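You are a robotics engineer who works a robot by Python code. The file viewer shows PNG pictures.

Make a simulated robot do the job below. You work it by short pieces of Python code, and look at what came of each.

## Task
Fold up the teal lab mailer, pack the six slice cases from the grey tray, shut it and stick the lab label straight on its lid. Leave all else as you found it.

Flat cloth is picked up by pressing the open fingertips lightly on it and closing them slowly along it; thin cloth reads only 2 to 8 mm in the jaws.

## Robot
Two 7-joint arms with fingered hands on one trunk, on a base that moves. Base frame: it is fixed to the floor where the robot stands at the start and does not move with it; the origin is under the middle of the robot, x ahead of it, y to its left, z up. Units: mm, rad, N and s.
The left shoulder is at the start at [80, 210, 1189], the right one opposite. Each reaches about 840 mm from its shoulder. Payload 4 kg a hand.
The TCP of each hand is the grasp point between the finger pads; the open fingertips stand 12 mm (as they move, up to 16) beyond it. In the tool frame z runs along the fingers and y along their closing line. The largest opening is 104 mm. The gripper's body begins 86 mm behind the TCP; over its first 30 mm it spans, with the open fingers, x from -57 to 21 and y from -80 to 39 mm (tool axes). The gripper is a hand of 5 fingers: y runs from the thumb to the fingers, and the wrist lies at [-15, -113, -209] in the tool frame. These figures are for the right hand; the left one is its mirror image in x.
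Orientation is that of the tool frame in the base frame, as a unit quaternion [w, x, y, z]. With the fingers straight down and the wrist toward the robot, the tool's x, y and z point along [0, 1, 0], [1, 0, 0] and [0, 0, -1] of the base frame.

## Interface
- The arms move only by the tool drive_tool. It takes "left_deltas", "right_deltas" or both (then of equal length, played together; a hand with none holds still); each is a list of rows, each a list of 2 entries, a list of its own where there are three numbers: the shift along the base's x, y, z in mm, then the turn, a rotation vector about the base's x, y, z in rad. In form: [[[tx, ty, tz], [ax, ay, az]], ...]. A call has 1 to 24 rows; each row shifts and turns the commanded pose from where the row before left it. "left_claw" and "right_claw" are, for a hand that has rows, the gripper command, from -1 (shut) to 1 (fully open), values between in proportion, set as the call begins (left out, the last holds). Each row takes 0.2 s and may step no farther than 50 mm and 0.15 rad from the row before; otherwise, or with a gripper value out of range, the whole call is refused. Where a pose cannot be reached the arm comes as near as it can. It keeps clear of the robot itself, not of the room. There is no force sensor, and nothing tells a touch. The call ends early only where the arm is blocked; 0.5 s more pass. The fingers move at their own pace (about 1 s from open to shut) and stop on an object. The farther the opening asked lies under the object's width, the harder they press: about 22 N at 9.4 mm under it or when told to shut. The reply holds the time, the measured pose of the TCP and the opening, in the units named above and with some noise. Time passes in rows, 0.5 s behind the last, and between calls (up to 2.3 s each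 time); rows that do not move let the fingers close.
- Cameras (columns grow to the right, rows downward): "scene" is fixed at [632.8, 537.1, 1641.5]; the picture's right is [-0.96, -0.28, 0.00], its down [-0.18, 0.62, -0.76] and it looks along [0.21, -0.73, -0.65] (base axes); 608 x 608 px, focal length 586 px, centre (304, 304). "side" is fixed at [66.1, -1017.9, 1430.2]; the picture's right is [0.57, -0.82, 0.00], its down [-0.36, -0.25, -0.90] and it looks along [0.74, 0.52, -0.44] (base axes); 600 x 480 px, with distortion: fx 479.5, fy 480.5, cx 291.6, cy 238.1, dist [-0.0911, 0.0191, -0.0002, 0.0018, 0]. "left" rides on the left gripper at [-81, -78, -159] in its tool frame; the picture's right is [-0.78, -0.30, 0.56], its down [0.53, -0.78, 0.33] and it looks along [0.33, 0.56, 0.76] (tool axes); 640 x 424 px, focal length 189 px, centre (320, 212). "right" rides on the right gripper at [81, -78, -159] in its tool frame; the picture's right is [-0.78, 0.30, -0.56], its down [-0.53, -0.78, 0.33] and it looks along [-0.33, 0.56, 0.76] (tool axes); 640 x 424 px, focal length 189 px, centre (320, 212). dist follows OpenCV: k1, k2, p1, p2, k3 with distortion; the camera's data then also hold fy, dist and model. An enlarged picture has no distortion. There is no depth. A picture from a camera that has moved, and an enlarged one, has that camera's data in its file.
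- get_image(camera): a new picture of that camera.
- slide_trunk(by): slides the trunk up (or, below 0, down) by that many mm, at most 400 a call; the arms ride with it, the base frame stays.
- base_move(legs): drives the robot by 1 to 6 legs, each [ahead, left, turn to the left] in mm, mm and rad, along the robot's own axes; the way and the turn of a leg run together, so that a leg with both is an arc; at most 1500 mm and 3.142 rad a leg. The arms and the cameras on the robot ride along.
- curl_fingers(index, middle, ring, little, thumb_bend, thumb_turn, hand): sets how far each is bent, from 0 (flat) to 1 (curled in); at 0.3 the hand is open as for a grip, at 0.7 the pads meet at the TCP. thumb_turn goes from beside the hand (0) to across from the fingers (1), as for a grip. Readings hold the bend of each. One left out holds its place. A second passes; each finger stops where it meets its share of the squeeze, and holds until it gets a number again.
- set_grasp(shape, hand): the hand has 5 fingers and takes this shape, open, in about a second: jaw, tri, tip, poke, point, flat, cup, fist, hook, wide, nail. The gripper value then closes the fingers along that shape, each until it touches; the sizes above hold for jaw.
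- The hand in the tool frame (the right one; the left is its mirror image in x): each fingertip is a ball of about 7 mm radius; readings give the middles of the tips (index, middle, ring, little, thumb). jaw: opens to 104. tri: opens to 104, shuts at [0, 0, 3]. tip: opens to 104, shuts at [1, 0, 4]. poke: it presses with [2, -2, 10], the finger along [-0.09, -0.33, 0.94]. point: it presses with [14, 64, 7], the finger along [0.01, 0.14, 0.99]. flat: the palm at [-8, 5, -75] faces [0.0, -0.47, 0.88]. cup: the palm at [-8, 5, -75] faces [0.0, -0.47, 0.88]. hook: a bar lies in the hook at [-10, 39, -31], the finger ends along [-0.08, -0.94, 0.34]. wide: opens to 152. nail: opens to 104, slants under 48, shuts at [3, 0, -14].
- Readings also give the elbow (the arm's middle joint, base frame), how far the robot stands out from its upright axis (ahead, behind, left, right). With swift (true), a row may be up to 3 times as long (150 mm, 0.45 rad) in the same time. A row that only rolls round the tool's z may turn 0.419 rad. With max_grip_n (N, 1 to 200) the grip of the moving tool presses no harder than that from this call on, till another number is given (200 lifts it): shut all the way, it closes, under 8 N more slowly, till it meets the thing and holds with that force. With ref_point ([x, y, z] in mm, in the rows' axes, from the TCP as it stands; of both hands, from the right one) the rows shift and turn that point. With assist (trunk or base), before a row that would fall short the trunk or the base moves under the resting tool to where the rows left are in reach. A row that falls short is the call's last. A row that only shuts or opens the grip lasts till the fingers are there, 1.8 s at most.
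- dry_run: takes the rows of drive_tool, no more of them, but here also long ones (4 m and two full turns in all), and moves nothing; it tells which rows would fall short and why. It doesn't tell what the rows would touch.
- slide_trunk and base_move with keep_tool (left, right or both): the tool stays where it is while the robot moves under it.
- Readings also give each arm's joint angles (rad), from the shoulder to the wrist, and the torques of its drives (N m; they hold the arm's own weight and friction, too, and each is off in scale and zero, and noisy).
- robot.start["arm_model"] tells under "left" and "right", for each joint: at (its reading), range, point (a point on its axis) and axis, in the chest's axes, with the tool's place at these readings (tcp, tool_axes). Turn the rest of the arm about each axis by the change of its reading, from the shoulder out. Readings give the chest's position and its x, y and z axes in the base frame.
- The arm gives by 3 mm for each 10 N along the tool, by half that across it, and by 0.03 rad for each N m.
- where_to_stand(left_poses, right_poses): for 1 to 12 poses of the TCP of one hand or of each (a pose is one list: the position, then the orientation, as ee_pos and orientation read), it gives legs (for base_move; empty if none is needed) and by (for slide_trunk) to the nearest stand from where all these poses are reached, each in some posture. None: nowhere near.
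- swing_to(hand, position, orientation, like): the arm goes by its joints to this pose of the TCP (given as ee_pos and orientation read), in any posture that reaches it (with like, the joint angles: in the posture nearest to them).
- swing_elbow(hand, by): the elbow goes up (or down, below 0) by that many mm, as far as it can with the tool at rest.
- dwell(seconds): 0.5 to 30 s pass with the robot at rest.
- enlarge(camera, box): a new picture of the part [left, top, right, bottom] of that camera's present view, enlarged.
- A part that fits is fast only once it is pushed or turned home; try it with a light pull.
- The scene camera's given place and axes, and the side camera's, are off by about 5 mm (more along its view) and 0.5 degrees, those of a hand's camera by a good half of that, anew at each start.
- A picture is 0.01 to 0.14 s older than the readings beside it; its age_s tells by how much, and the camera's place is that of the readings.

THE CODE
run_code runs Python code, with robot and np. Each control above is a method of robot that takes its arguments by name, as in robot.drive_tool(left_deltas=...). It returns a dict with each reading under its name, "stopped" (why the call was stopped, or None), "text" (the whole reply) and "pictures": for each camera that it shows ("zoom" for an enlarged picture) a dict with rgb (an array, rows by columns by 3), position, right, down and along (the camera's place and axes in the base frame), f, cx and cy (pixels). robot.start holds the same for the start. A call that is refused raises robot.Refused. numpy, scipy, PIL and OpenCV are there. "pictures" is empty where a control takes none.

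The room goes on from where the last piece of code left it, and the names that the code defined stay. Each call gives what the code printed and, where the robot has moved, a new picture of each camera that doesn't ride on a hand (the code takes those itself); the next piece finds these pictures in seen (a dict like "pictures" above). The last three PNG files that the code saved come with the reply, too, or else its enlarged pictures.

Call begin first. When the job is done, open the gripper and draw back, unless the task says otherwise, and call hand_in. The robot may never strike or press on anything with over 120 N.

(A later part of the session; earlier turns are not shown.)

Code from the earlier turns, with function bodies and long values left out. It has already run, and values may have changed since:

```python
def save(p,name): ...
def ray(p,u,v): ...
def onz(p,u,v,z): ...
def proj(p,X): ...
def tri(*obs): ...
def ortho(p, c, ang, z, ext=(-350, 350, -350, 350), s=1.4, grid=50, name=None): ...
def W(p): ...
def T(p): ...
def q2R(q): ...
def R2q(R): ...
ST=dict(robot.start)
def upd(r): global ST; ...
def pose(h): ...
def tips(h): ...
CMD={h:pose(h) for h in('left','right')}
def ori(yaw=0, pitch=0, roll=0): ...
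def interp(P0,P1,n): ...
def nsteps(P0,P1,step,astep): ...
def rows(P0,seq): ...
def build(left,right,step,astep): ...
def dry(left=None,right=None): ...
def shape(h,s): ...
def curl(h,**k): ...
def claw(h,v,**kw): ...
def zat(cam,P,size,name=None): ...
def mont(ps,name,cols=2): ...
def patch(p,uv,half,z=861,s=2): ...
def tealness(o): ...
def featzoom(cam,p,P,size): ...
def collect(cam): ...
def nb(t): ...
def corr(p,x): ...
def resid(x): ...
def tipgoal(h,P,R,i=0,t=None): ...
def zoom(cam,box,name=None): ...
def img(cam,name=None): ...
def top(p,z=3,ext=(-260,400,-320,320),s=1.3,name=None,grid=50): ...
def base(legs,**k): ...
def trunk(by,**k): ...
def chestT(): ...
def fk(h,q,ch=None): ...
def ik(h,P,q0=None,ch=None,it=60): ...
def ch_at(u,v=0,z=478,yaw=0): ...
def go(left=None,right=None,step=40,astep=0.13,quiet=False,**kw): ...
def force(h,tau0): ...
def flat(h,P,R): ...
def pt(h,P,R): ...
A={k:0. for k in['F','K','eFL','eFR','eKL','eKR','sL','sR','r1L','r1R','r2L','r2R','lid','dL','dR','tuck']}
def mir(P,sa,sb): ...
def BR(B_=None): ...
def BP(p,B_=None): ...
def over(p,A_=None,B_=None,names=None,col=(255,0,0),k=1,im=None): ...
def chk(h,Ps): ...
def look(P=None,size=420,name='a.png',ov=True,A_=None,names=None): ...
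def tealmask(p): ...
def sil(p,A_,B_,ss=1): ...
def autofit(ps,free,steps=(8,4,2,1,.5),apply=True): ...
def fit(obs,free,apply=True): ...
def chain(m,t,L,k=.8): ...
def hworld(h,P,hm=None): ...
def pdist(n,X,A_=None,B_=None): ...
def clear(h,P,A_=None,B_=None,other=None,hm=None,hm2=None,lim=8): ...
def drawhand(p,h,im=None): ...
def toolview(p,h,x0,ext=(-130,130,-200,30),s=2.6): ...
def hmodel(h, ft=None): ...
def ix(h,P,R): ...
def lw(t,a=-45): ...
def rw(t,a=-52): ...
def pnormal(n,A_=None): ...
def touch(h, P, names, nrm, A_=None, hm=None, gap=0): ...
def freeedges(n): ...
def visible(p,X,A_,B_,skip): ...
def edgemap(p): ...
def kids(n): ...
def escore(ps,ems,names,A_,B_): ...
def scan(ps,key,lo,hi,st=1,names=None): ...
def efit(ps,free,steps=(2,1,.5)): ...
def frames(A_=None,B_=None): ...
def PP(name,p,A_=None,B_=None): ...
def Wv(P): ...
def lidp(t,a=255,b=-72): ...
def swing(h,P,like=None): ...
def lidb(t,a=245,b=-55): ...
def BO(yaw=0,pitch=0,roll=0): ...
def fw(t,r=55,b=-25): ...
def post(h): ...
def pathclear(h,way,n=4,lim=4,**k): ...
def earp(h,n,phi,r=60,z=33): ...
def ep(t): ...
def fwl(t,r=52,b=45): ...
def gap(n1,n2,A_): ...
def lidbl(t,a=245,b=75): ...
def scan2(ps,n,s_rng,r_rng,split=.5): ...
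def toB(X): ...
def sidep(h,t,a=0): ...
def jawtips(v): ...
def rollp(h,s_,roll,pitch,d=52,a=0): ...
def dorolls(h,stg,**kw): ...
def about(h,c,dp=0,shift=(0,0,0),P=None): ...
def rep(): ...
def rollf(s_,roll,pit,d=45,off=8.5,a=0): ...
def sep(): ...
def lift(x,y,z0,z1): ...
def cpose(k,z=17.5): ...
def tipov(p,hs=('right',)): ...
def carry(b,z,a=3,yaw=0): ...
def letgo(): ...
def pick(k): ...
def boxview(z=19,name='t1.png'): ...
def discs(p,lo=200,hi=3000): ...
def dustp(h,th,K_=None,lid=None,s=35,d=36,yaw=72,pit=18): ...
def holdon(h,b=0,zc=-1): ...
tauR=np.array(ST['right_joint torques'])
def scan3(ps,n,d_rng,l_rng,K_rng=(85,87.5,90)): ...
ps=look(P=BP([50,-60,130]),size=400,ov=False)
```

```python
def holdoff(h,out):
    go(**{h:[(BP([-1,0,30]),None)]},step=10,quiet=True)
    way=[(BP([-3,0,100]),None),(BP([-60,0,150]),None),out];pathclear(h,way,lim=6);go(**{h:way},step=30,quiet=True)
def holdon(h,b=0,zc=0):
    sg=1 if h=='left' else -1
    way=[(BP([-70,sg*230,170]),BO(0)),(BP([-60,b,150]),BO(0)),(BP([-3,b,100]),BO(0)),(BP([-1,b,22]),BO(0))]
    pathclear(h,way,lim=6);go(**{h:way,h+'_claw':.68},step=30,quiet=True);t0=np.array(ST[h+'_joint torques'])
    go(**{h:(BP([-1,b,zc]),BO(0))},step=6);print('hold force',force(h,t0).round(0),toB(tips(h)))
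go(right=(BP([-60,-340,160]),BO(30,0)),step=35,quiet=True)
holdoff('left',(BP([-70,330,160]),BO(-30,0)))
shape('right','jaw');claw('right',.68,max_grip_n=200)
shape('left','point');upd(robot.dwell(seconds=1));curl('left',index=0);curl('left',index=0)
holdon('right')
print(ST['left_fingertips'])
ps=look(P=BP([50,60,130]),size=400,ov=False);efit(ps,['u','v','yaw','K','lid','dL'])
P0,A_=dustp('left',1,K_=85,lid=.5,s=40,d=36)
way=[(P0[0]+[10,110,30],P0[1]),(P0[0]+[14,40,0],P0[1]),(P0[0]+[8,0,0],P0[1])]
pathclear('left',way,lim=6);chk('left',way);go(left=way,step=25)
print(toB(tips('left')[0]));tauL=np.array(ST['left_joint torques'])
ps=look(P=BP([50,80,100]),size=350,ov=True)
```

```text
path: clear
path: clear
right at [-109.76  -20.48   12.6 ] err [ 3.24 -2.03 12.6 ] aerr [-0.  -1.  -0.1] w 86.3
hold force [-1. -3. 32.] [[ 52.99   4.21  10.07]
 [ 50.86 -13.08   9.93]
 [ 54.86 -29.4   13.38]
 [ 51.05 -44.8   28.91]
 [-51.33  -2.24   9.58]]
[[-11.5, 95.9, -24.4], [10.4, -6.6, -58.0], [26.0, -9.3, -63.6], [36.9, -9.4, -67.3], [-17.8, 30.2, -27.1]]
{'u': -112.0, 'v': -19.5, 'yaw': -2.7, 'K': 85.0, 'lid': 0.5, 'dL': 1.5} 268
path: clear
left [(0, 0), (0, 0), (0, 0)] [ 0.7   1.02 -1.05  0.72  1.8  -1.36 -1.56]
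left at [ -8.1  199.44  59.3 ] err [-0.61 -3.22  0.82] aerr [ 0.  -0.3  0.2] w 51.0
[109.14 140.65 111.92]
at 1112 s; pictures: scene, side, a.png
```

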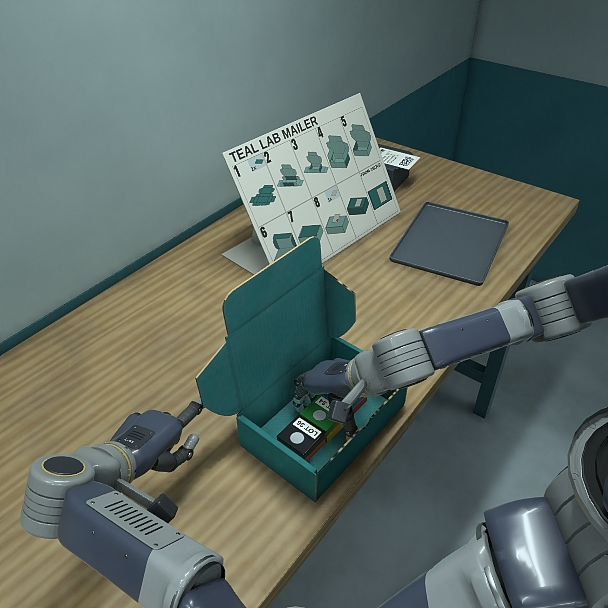

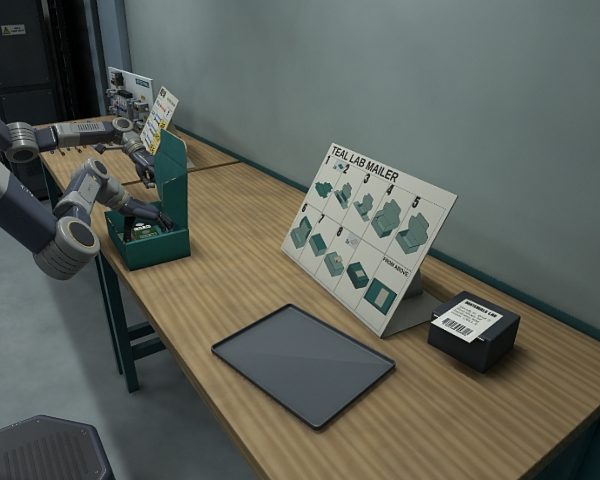

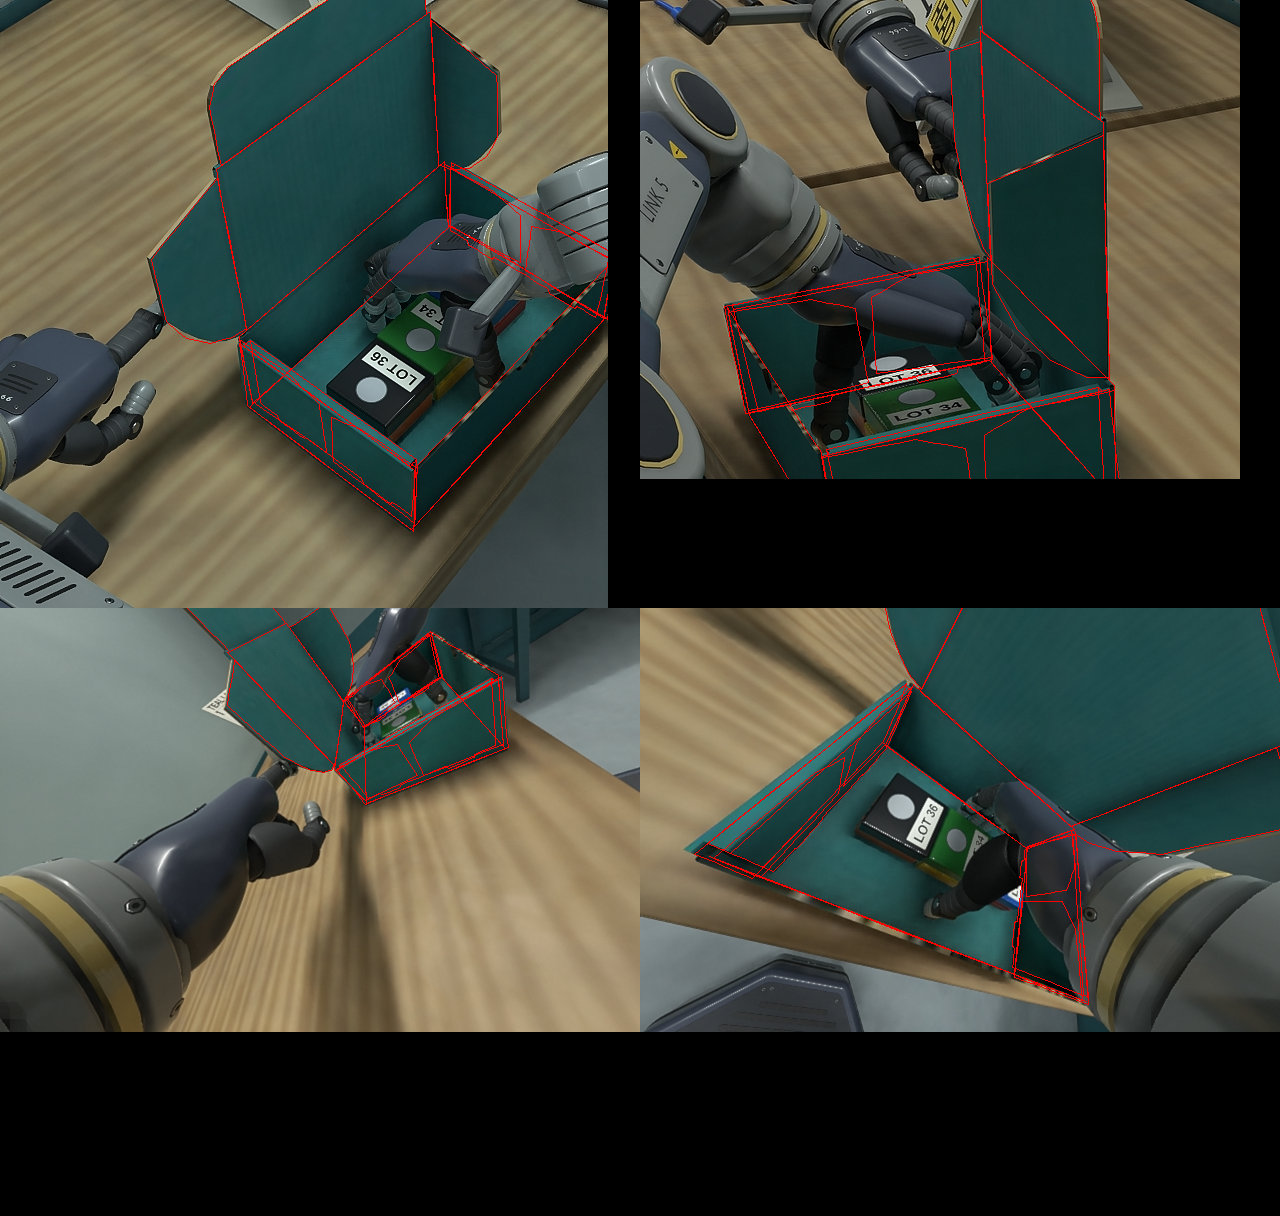

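```python
for th in (2,14,26,38,50):
    P,A_=dustp('left',th,s=40,d=37);go(left=P,step=5,quiet=True);print(th,toB(tips('left')[0]),force('left',tauL).round(0))
ps=look(P=BP([50,60,130]),size=400,ov=False);scan3(ps,'dL',(0,100),np.arange(-10,35,1.5));efit(ps,['u','v','yaw','K','lid','dL']);mont([over(p) for p in ps],'a.png')
```

```text
2 [ 81.97 140.48 117.2 ] [0. 2. 1.]
14 [ 70.23 140.9  116.02] [2. 2. 1.]
26 [ 70.07 142.98 109.44] [2. 1. 2.]
38 [ 62.42 138.71 108.83] [3. 3. 4.]
50 [ 53.64 136.33 109.35] [2. 6. 5.]
{'K': 90, 'lid': np.float64(12.5)}
dL 42.0 score 40.8 (median 3.8)
{'u': -111.5, 'v': -19.5, 'yaw': -2.5, 'K': 90.5, 'lid': 12.5, 'dL': 41.5} 287
at 1118 s; pictures: scene, side, a.png
```

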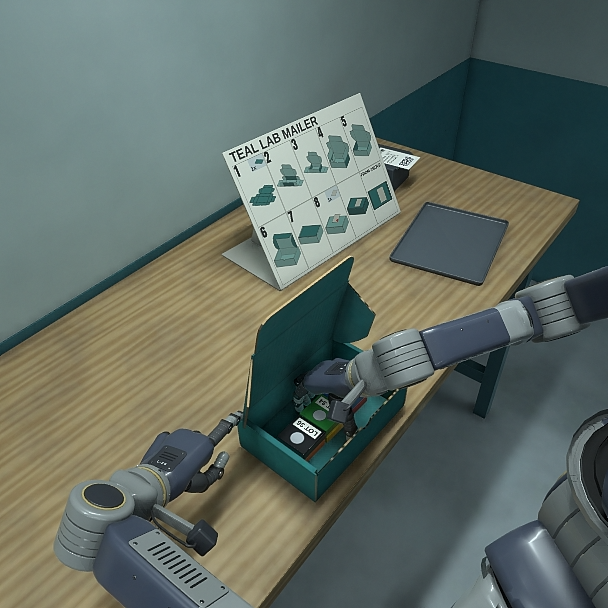

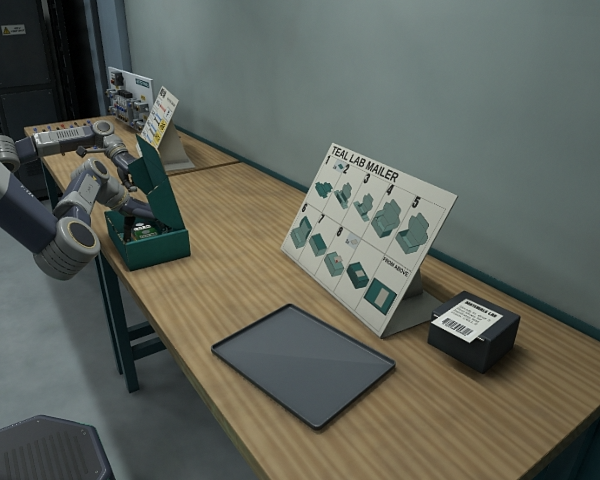

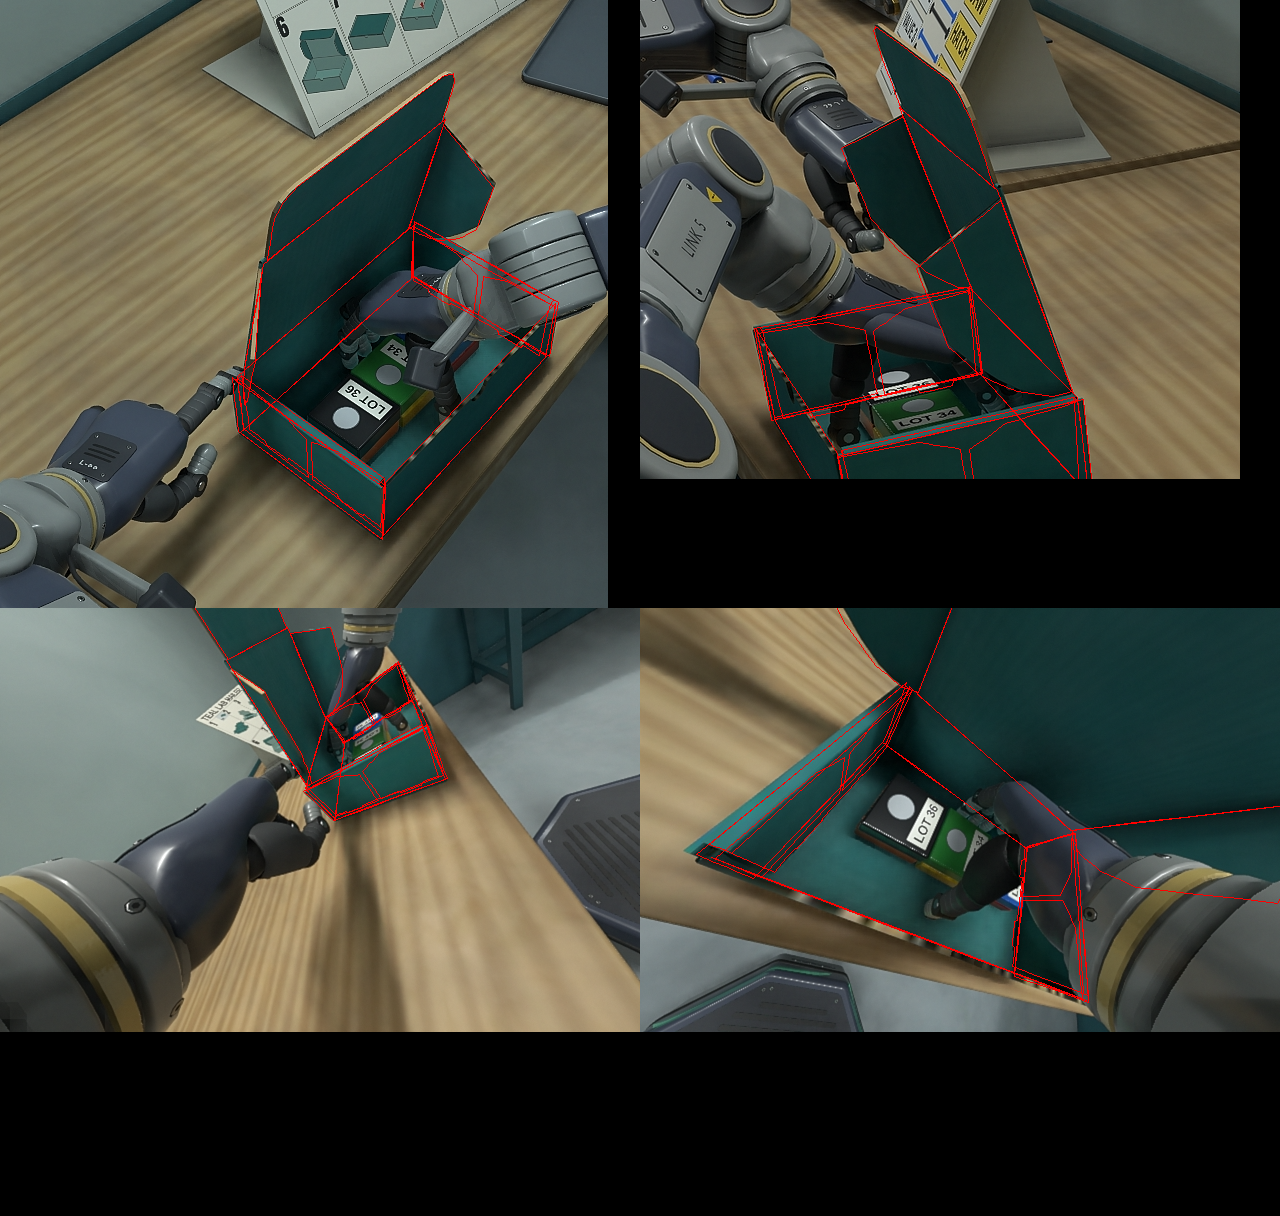

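```python
for th,K_,l_ in ((54,90,13),(66,90,12),(78,90,10),(90,89,8),(102,88,6),(112,87.5,5)):
    P,A_=dustp('left',th,K_=K_,lid=l_,s=44,d=40);go(left=(P[0]+[-1,-2,0],P[1]),step=5,quiet=True);print(th,toB(tips('left')[0]),force('left',tauL).round(0))
ps=look(P=BP([50,60,130]),size=400,ov=False);scan3(ps,'dL',(40,150),np.arange(-10,35,1.5));efit(ps,['u','v','yaw','K','lid','dL']);mont([over(p) for p in ps],'a.png')
```

```text
54 [ 38.91 132.41 111.45] [4. 5. 2.]
66 [ 40.79 135.46 111.86] [0. 4. 3.]
78 [ 31.3  113.32 113.48] [1. 2. 3.]
90 [ 32.85 111.9  113.75] [-1.  4.  2.]
102 [ 34.29 102.64 115.24] [-0.  3.  2.]
112 [ 37.42  94.95 115.54] [-1.  3.  3.]
{'K': 87.5, 'lid': np.float64(3.5)}
dL 44.0 score 36.7 (median 4.6)
{'u': -111.5, 'v': -19.5, 'yaw': -2.5, 'K': 87.5, 'lid': 3.5, 'dL': 44.5} 297
at 1123 s; pictures: scene, side, a.png
```

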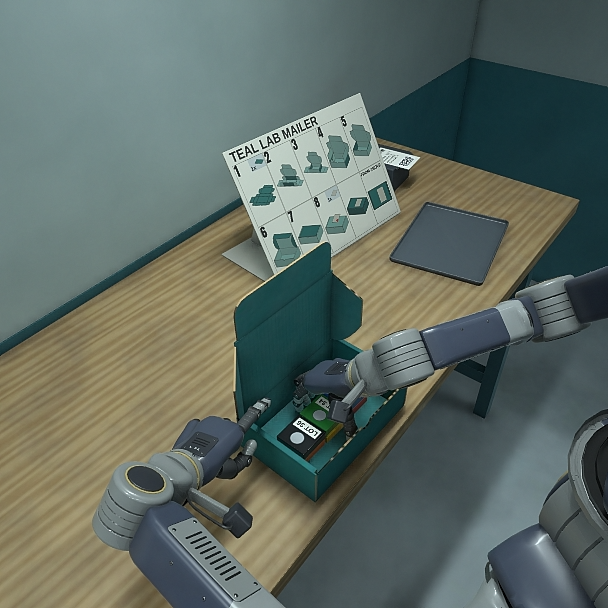

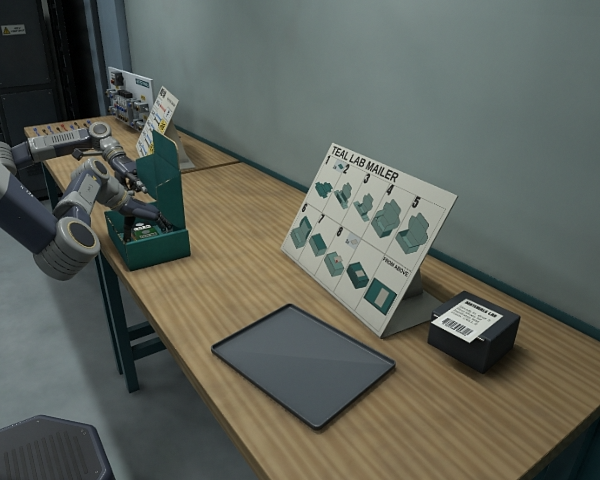

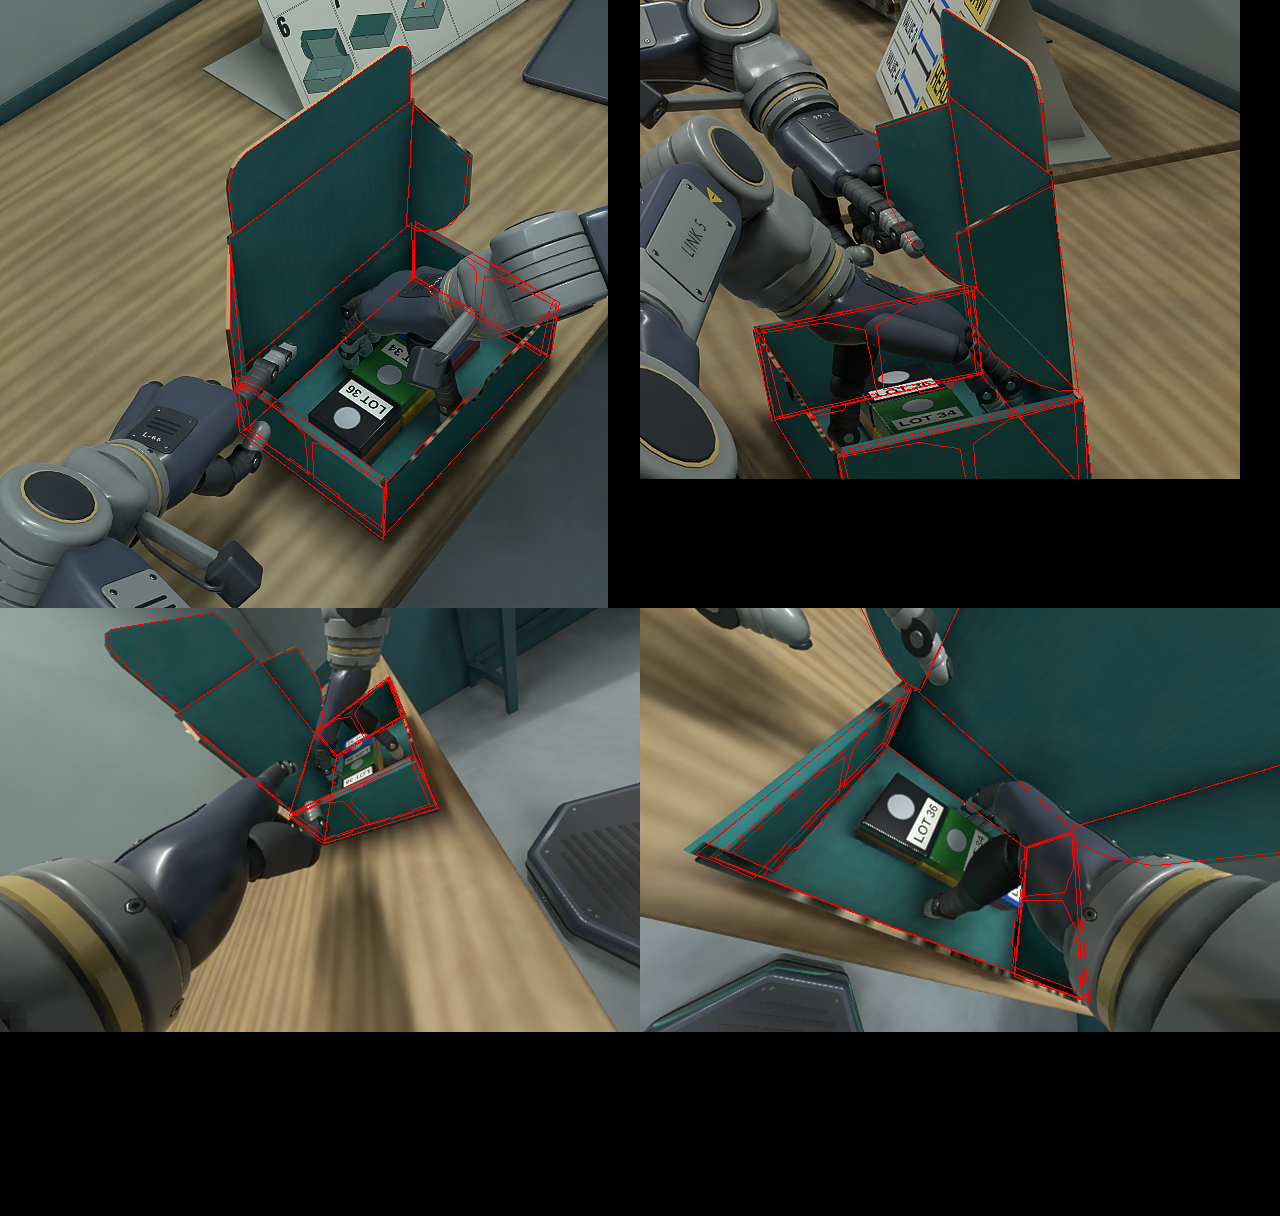

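```python
c=CMD['left'][0]
way=[(c+[-22,5,0],None),(c+[-40,110,5],None)];pathclear('left',way[1:],lim=4);go(left=way,step=15,quiet=True)
ps=look(P=BP([50,60,130]),size=400,ov=False);scan3(ps,'dL',(20,150),np.arange(-10,35,1.5))
P0,A_=dustp('left',A['dL'],K_=A['K'],lid=A['lid'],s=56,d=39)
way=[(P0[0]+[8,75,0],P0[1]),(P0[0]+[6,8,0],P0[1])];pathclear('left',way,lim=4);go(left=way,step=20,quiet=True)
tauL=np.array(ST['left_joint torques'])
for th,K_,l_ in ((52,88,5),(64,88.5,7),(76,88.5,7),(88,88,6),(100,88,5)):
    P,A_=dustp('left',th,K_=K_,lid=l_,s=56,d=39);go(left=(P[0]+[0,-2,0],P[1]),step=5,quiet=True);print(th,toB(tips('left')[0]),force('left',tauL).round(0))
ps=look(P=BP([50,60,130]),size=400,ov=False);scan3(ps,'dL',(40,150),np.arange(-10,35,1.5));efit(ps,['u','v','yaw','K','lid','dL']);mont([over(p) for p in ps],'a.png')
```

```text
path: clear
{'K': 87.5, 'lid': np.float64(3.5)}
dL 44.0 score 41.4 (median 0.5)
path: clear
52 [ 51.92 136.03 125.59] [2. 2. 0.]
64 [ 43.8  126.9  126.58] [ 2.  4. -1.]
76 [ 46.09 124.66 122.09] [0. 5. 0.]
88 [ 40.64 112.89 126.23] [0. 3. 1.]
100 [ 33.86 103.49 122.91] [1. 3. 1.]
{'K': 85, 'lid': np.float64(8.0)}
dL 105.0 score 32.5 (median 12.2)
{'u': -111.5, 'v': -19.5, 'yaw': -2.7, 'K': 85.0, 'lid': 8.0, 'dL': 105.5} 253
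at 1134 s; pictures: scene, side, a.png
```

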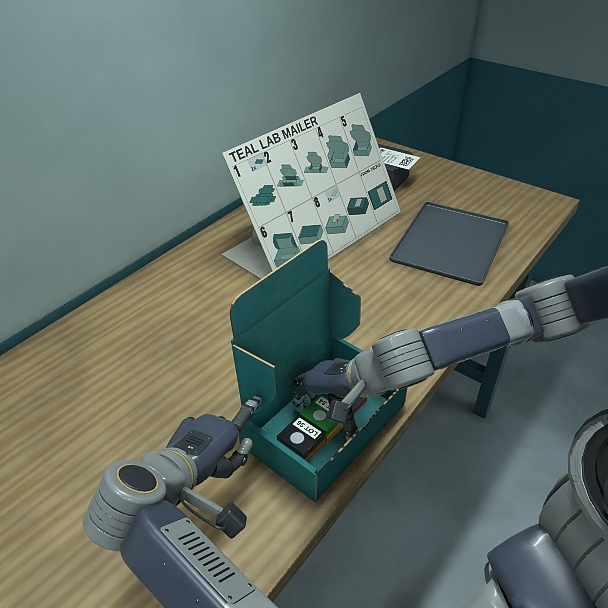

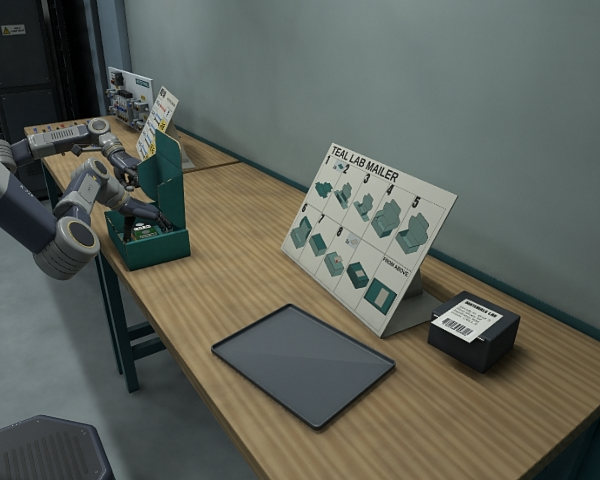

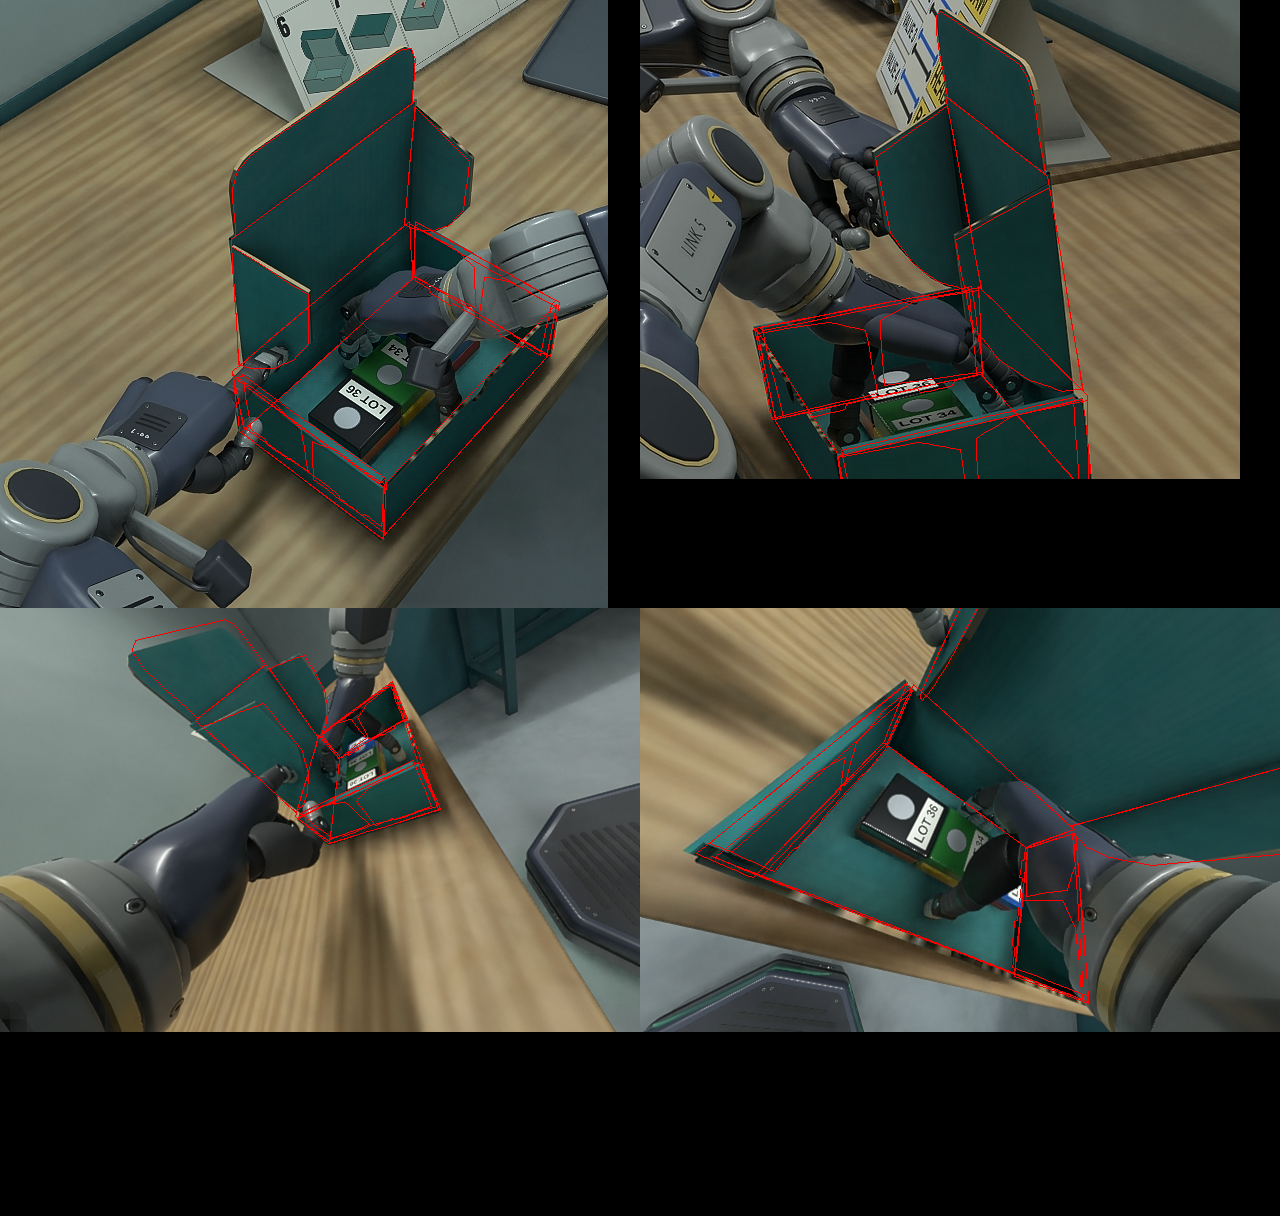

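```python
for th,K_,l_ in ((112,86,5),(123,86,3)):
    P,A_=dustp('left',th,K_=K_,lid=l_,s=56,d=38);go(left=(P[0]+[2,-2,0],P[1]),step=5,quiet=True);print(th,toB(tips('left')[0]),force('left',tauL).round(0))
ps=look(P=BP([50,60,130]),size=400,ov=False);scan3(ps,'dL',(60,160),np.arange(-10,35,1.5))
upd(robot.dwell(seconds=2))
go(left=(CMD['left'][0]+[-10,65,5],None),step=12,quiet=True);upd(robot.dwell(seconds=1))
ps=look(P=BP([50,0,130]),size=420,ov=False);scan3(ps,'dL',(40,140),np.arange(-10,35,1.5));efit(ps,['u','v','yaw','K','lid','dL','dR','tuck']);mont([over(p) for p in ps],'a.png')
```

```text
112 [ 40.99  96.86 123.85] [ 2.  3. -1.]
123 [ 55.05  88.97 131.09] [ 2.  2. -1.]
{'K': 85, 'lid': np.float64(-5.5)}
dL 126.0 score 25.0 (median 6.1)
{'K': 85, 'lid': np.float64(-2.5)}
dL 94.0 score 34.4 (median 9.3)
{'u': -111.0, 'v': -19.0, 'yaw': -2.5, 'K': 85.0, 'lid': -2.5, 'dL': 94.5, 'dR': 92.5, 'tuck': 1.5} 324
at 1141 s; pictures: scene, side, a.png
```

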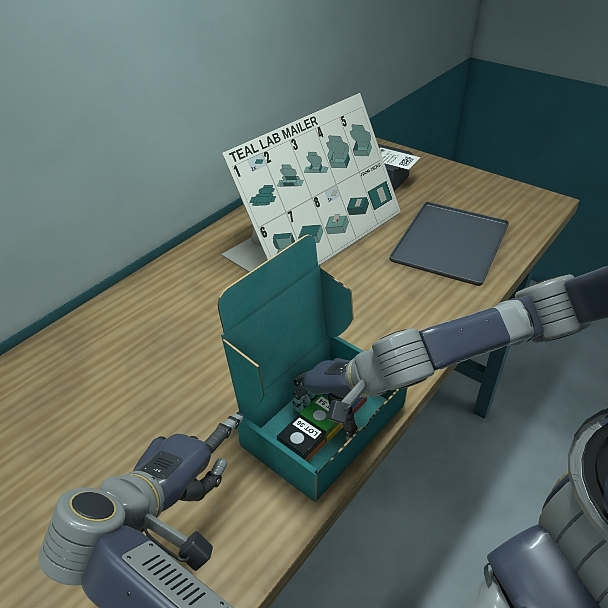

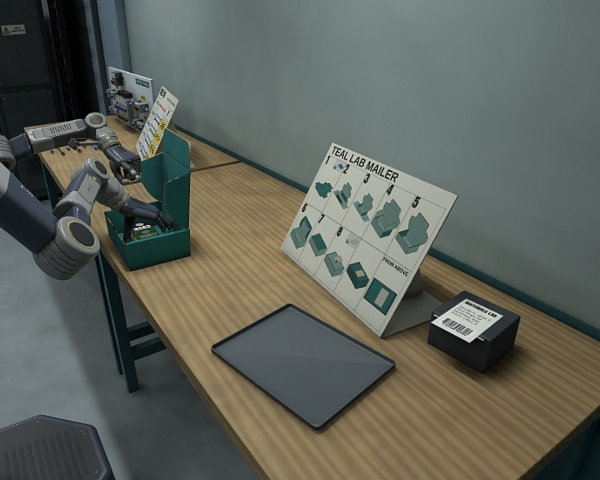

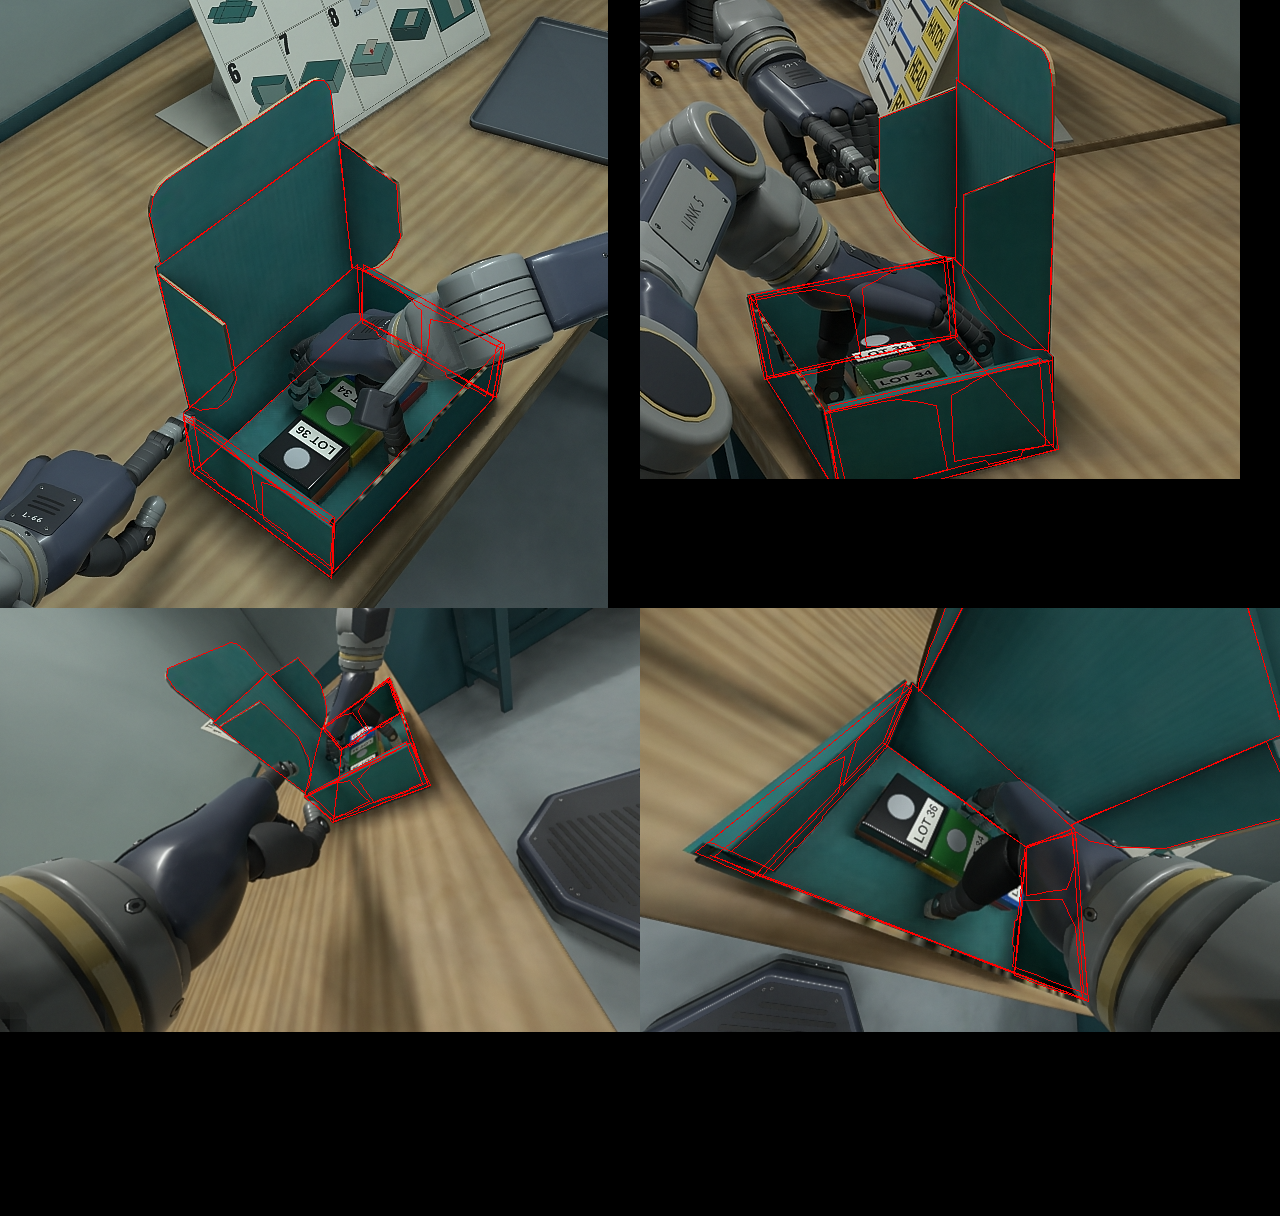

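```python
go(left=(BP([-40,300,200]),BO(0,20)),step=30,quiet=True)
shape('left','jaw');claw('left',.3);upd(robot.dwell(seconds=.5));print({k:v for k,v in ST.items() if k.startswith('left') and ('bend' in k or 'curl' in k or 'finger' in k)})
for c_,tb in ((.85,.5),(.92,.58),(1,.64),(1,.5)):
    curl('left',index=c_,middle=c_,ring=c_,little=c_,thumb_bend=tb,thumb_turn=1);upd(robot.dwell(seconds=.7));print(c_,tb,ST['left_fingertips'])
p,R=pose('left');c=p+R.apply([0,0,-50])
mont([zat('scene',c,220),zat('side',c,200),img('left'),img('right')],'a.png')
for pit in (-10,20,50,75,90):
    P=tipgoal('left',BP([90,0,215]),BO(0,pit),t=[0,-20,3]);q,e,a=ik('left',P);print(pit,round(e),q.round(2))
```

```text
{'left_bend': [0.44, 0.44, 0.44, 0.44, 0.44, 0.99], 'left_fingertips': [[-6.0, 41.8, 4.0], [10.8, 41.2, 3.4], [27.3, 42.3, 0.1], [42.1, 42.1, -12.7], [-0.3, -40.9, 3.1]]}
0.85 0.5 [[-5.5, -13.9, -16.9], [8.4, -12.8, -25.8], [24.0, -15.0, -25.9], [38.7, 3.4, -12.7], [-0.2, -34.2, 2.2]]
0.92 0.58 [[-4.1, -16.0, -40.4], [9.4, -13.9, -43.7], [24.0, -16.5, -48.2], [32.4, -15.2, -31.5], [0.8, -24.5, 2.5]]
1 0.64 [[-5.5, -6.1, -58.2], [8.9, -7.6, -56.4], [23.9, -9.6, -63.3], [32.2, -18.8, -54.0], [-0.2, -16.7, 2.6]]
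1 0.5 [[-5.5, -6.1, -58.2], [8.9, -7.6, -56.4], [23.9, -9.6, -63.3], [35.2, -9.7, -67.3], [-0.1, -35.6, 2.9]]
-10 0 [ 0.04  1.27 -0.93  1.14  0.64 -1.65  0.75]
20 0 [ 0.17  0.99 -1.04  1.61  0.1  -1.47  0.92]
50 0 [ 0.24  0.56 -1.11  1.74 -0.73 -1.06  1.09]
75 0 [ 1.53 -0.83 -1.38  1.56 -1.05  0.54  0.24]
90 5 [ 1.85 -0.25 -2.26  1.38 -2.84 -0.75  2.53]
at 1154 s; pictures: scene, side, a.png
```

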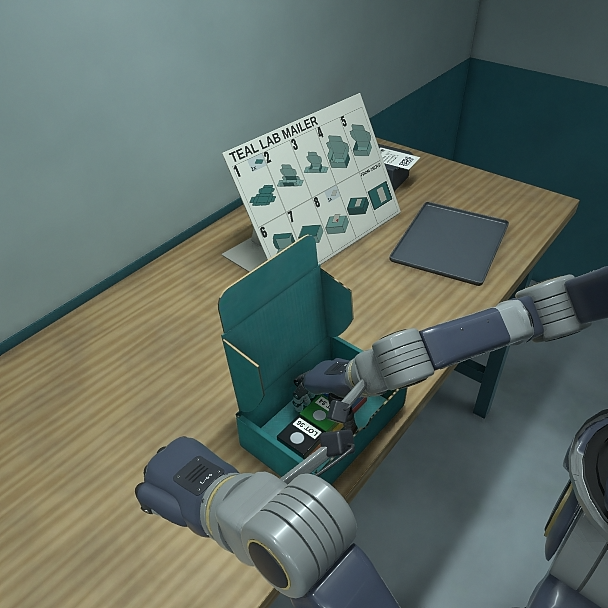

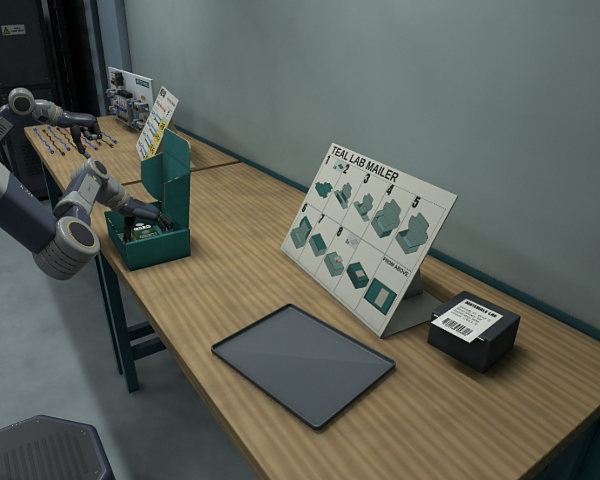

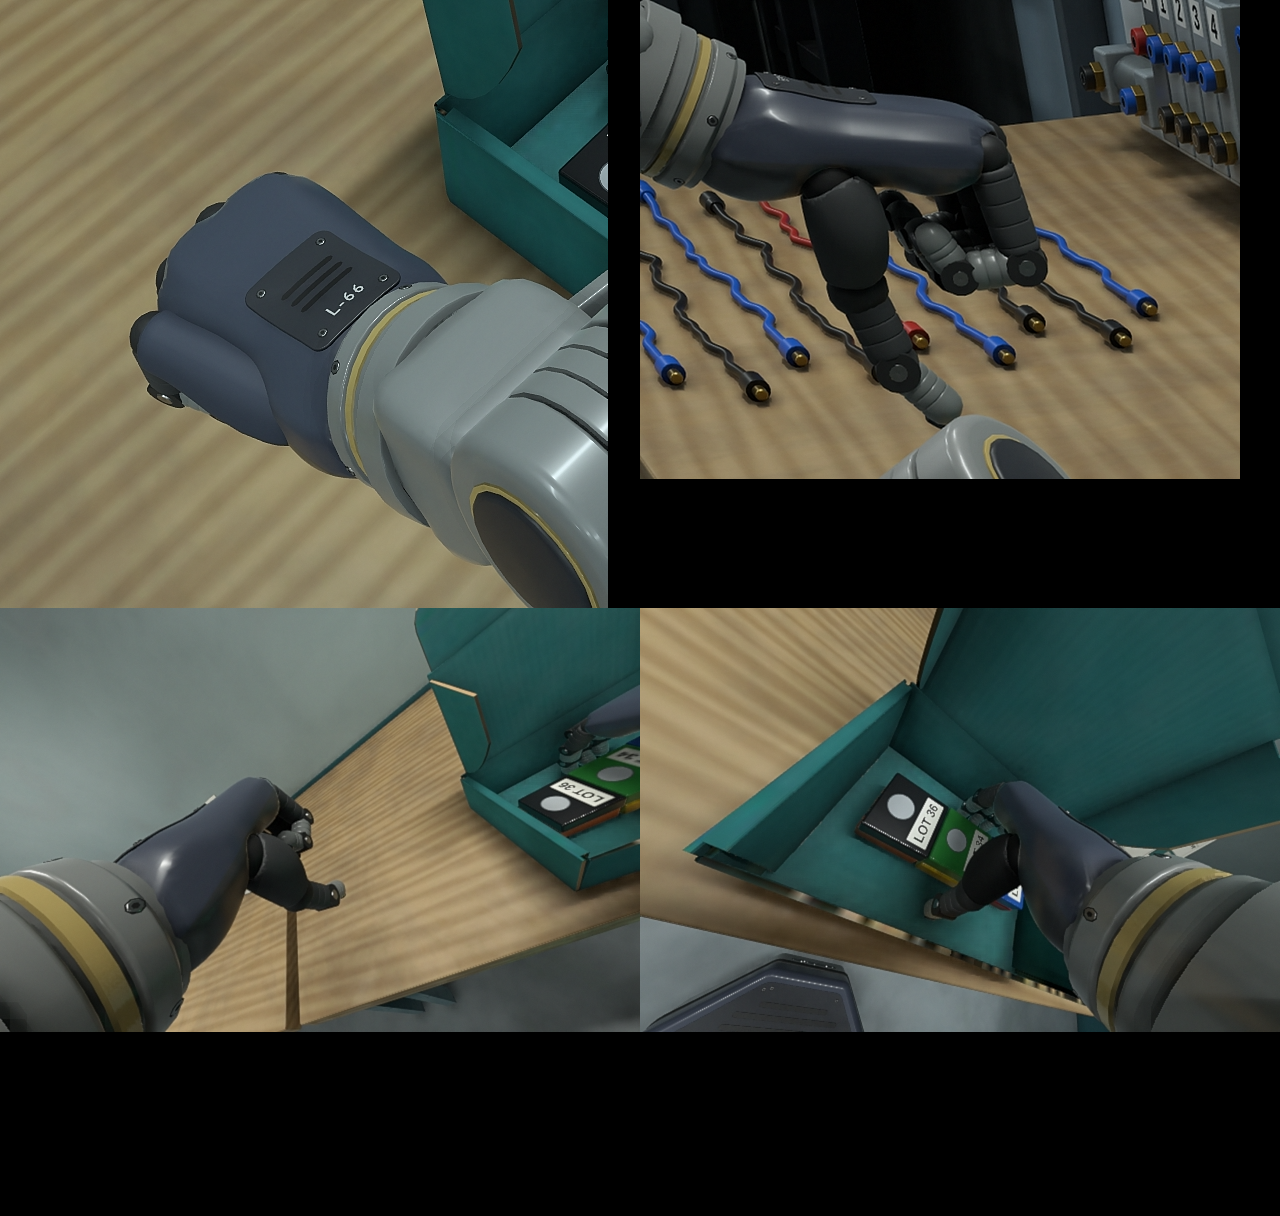

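```python
curl('left',index=.93,middle=.93,ring=.93,little=.95,thumb_bend=.62,thumb_turn=1);upd(robot.dwell(seconds=1));ftW=np.array(ST['left_fingertips']);print(ftW)
hmW=hmodel('left')
def caseclear(h,P,hm=None):
    X,r,N=hworld(h,P,hm);Y=np.array([toB(x) for x in X]);d=np.linalg.norm(np.maximum(0,np.abs(Y-[2,1,20])-[28,84,17]),axis=1)-r;i=d.argmin();return f'cases:{N[i]} {d[i]:.0f}'
ftT=np.array([[8.6,57.5,3.5],[-9.2,58.9,4.7],[-25.2,-5.7,-60],[-36.1,-7,-66],[.4,-60.4,1.7]]);hmT=hmodel('right',ftT)
for rl in (0,6,10):
    PH=(BP([-50,-38,12]),BO(90,0,-rl));X=PH[0]+PH[1].apply(ftT)
    print(rl,toB(X)[[0,1,4]],clear('right',PH,hm=hmT,lim=10),caseclear('right',PH,hmT));chk('right',[PH])
PH=(BP([-50,-38,12]),BO(90,0,-6))
def wrench(tau,dead=13,b0=25,lid=-2.5,th=None):
    A_={'tuck':tau,'lid':lid,'K':85};th=ftW[4] if th is None else th
    X=PP('lid',[296-8.5*np.tan(np.radians(min(tau,100))/2),b0,8.5],A_)
    return tipgoal('left',X,BO(0,tau+85+lid-90-dead),t=th),A_
q=None;Ps=[]
for tau in range(15,116,10):
    P,A_=wrench(tau);q,e,a=ik('left',P,q);Ps.append(P);print(tau,round(e),q.round(2),clear('left',P,A_,hm=hmW,other=PH,hm2=hmT,lim=6))
r=dry(left=[(BP([60,200,300]),BO(0,0))]+Ps)
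```

```text
[[ -5.1 -13.8 -45.1]
 [  9.7 -13.7 -45.4]
 [ 23.7 -15.6 -50. ]
 [ 33.9 -13.3 -59.2]
 [  0.  -17.9   2.8]]
0 [[-58.6  19.5   8.5]
 [-40.8  20.9   7.3]
 [-50.4 -98.4  10.3]] base:miT -3, F:ix2 8, eFR:thT 7, r2R:thT 4, TABLE:miT 0 cases:ri1 6
right [(0, 0)] [ 0.64  1.15 -1.82  1.47  1.65 -0.8  -0.84]
6 [[-58.19  19.5    7.62]
 [-40.36  20.9    8.29]
 [-50.22 -98.4   10.27]] base:ixT -2, F:ix1 2, eFR:thT 7, r2R:thT 4, TABLE:ixT 1 cases:miT 7
right [(0, 0)] [ 0.64  1.24 -1.95  1.56  1.59 -0.62 -0.76]
10 [[-57.86  19.5    7.06]
 [-40.12  20.9    8.97]
 [-50.1  -98.4   10.26]] base:ixT -3, F:ix1 -2, eFR:thT 7, r2R:thT 4, TABLE:ixT 0 cases:miT 7
right [(0, 0)] [ 0.62  1.32 -2.05  1.61  1.53 -0.47 -0.66]
15 0 [ 0.14  1.23 -0.94  1.27  0.61 -1.63  0.75] lid:thT -0, tuck:th1 -6
25 0 [ 0.2   1.16 -1.01  1.45  0.47 -1.56  0.83] lid:thT -0, tuck:th1 -6
35 0 [ 0.26  1.09 -1.09  1.59  0.3  -1.49  0.91] lid:thT -0, tuck:th1 -6
45 0 [ 0.32  1.01 -1.18  1.7   0.09 -1.4   1.  ] lid:thT -0, tuck:th1 -6
55 0 [ 0.38  0.93 -1.29  1.77 -0.15 -1.31  1.09] lid:thT -0, tuck:th1 -5
65 0 [ 0.44  0.83 -1.4   1.79 -0.43 -1.21  1.21] lid:thT -0, tuck:th1 -5
75 0 [ 0.5   0.75 -1.5   1.77 -0.74 -1.12  1.37] lid:thT -0, tuck:th1 -4, HAND:cam-wrist 30
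85 0 [ 0.55  0.68 -1.6   1.7  -1.07 -1.07  1.58] lid:thT -0, tuck:th1 -3, HAND:cam-wrist 20
95 0 [ 0.57  0.64 -1.66  1.59 -1.37 -1.1   1.81] lid:thT -0, tuck:riT -3, HAND:cam-wrist 9
105 0 [ 0.53  0.64 -1.7   1.45 -1.6  -1.22  2.02] lid:thT -0, tuck:riT -2, HAND:cam-wrist -3
115 0 [ 0.45  0.66 -1.69  1.28 -1.76 -1.37  2.19] F:wrist -8, lid:thT -0, tuck:thT -3, HAND:cam-palm -23
left hand would fall short: row 9, 10, 11, 12 (row 9: the arm would meet the other arm; short by 3.0 mm and 0.175 rad; the last pose is in reach with the trunk moved by 50.0 mm; with assist the robot looks for a place from which the rows are in reach)
left fingertips at the last pose, as now bent (base frame): [[817.0, -50.0, 1072.0], [822.0, -37.0, 1073.0], [824.0, -22.0, 1070.0], [819.0, -9.0, 1072.0], [863.0, -65.0, 1072.0]]
at 1157 s; pictures: scene, side
```

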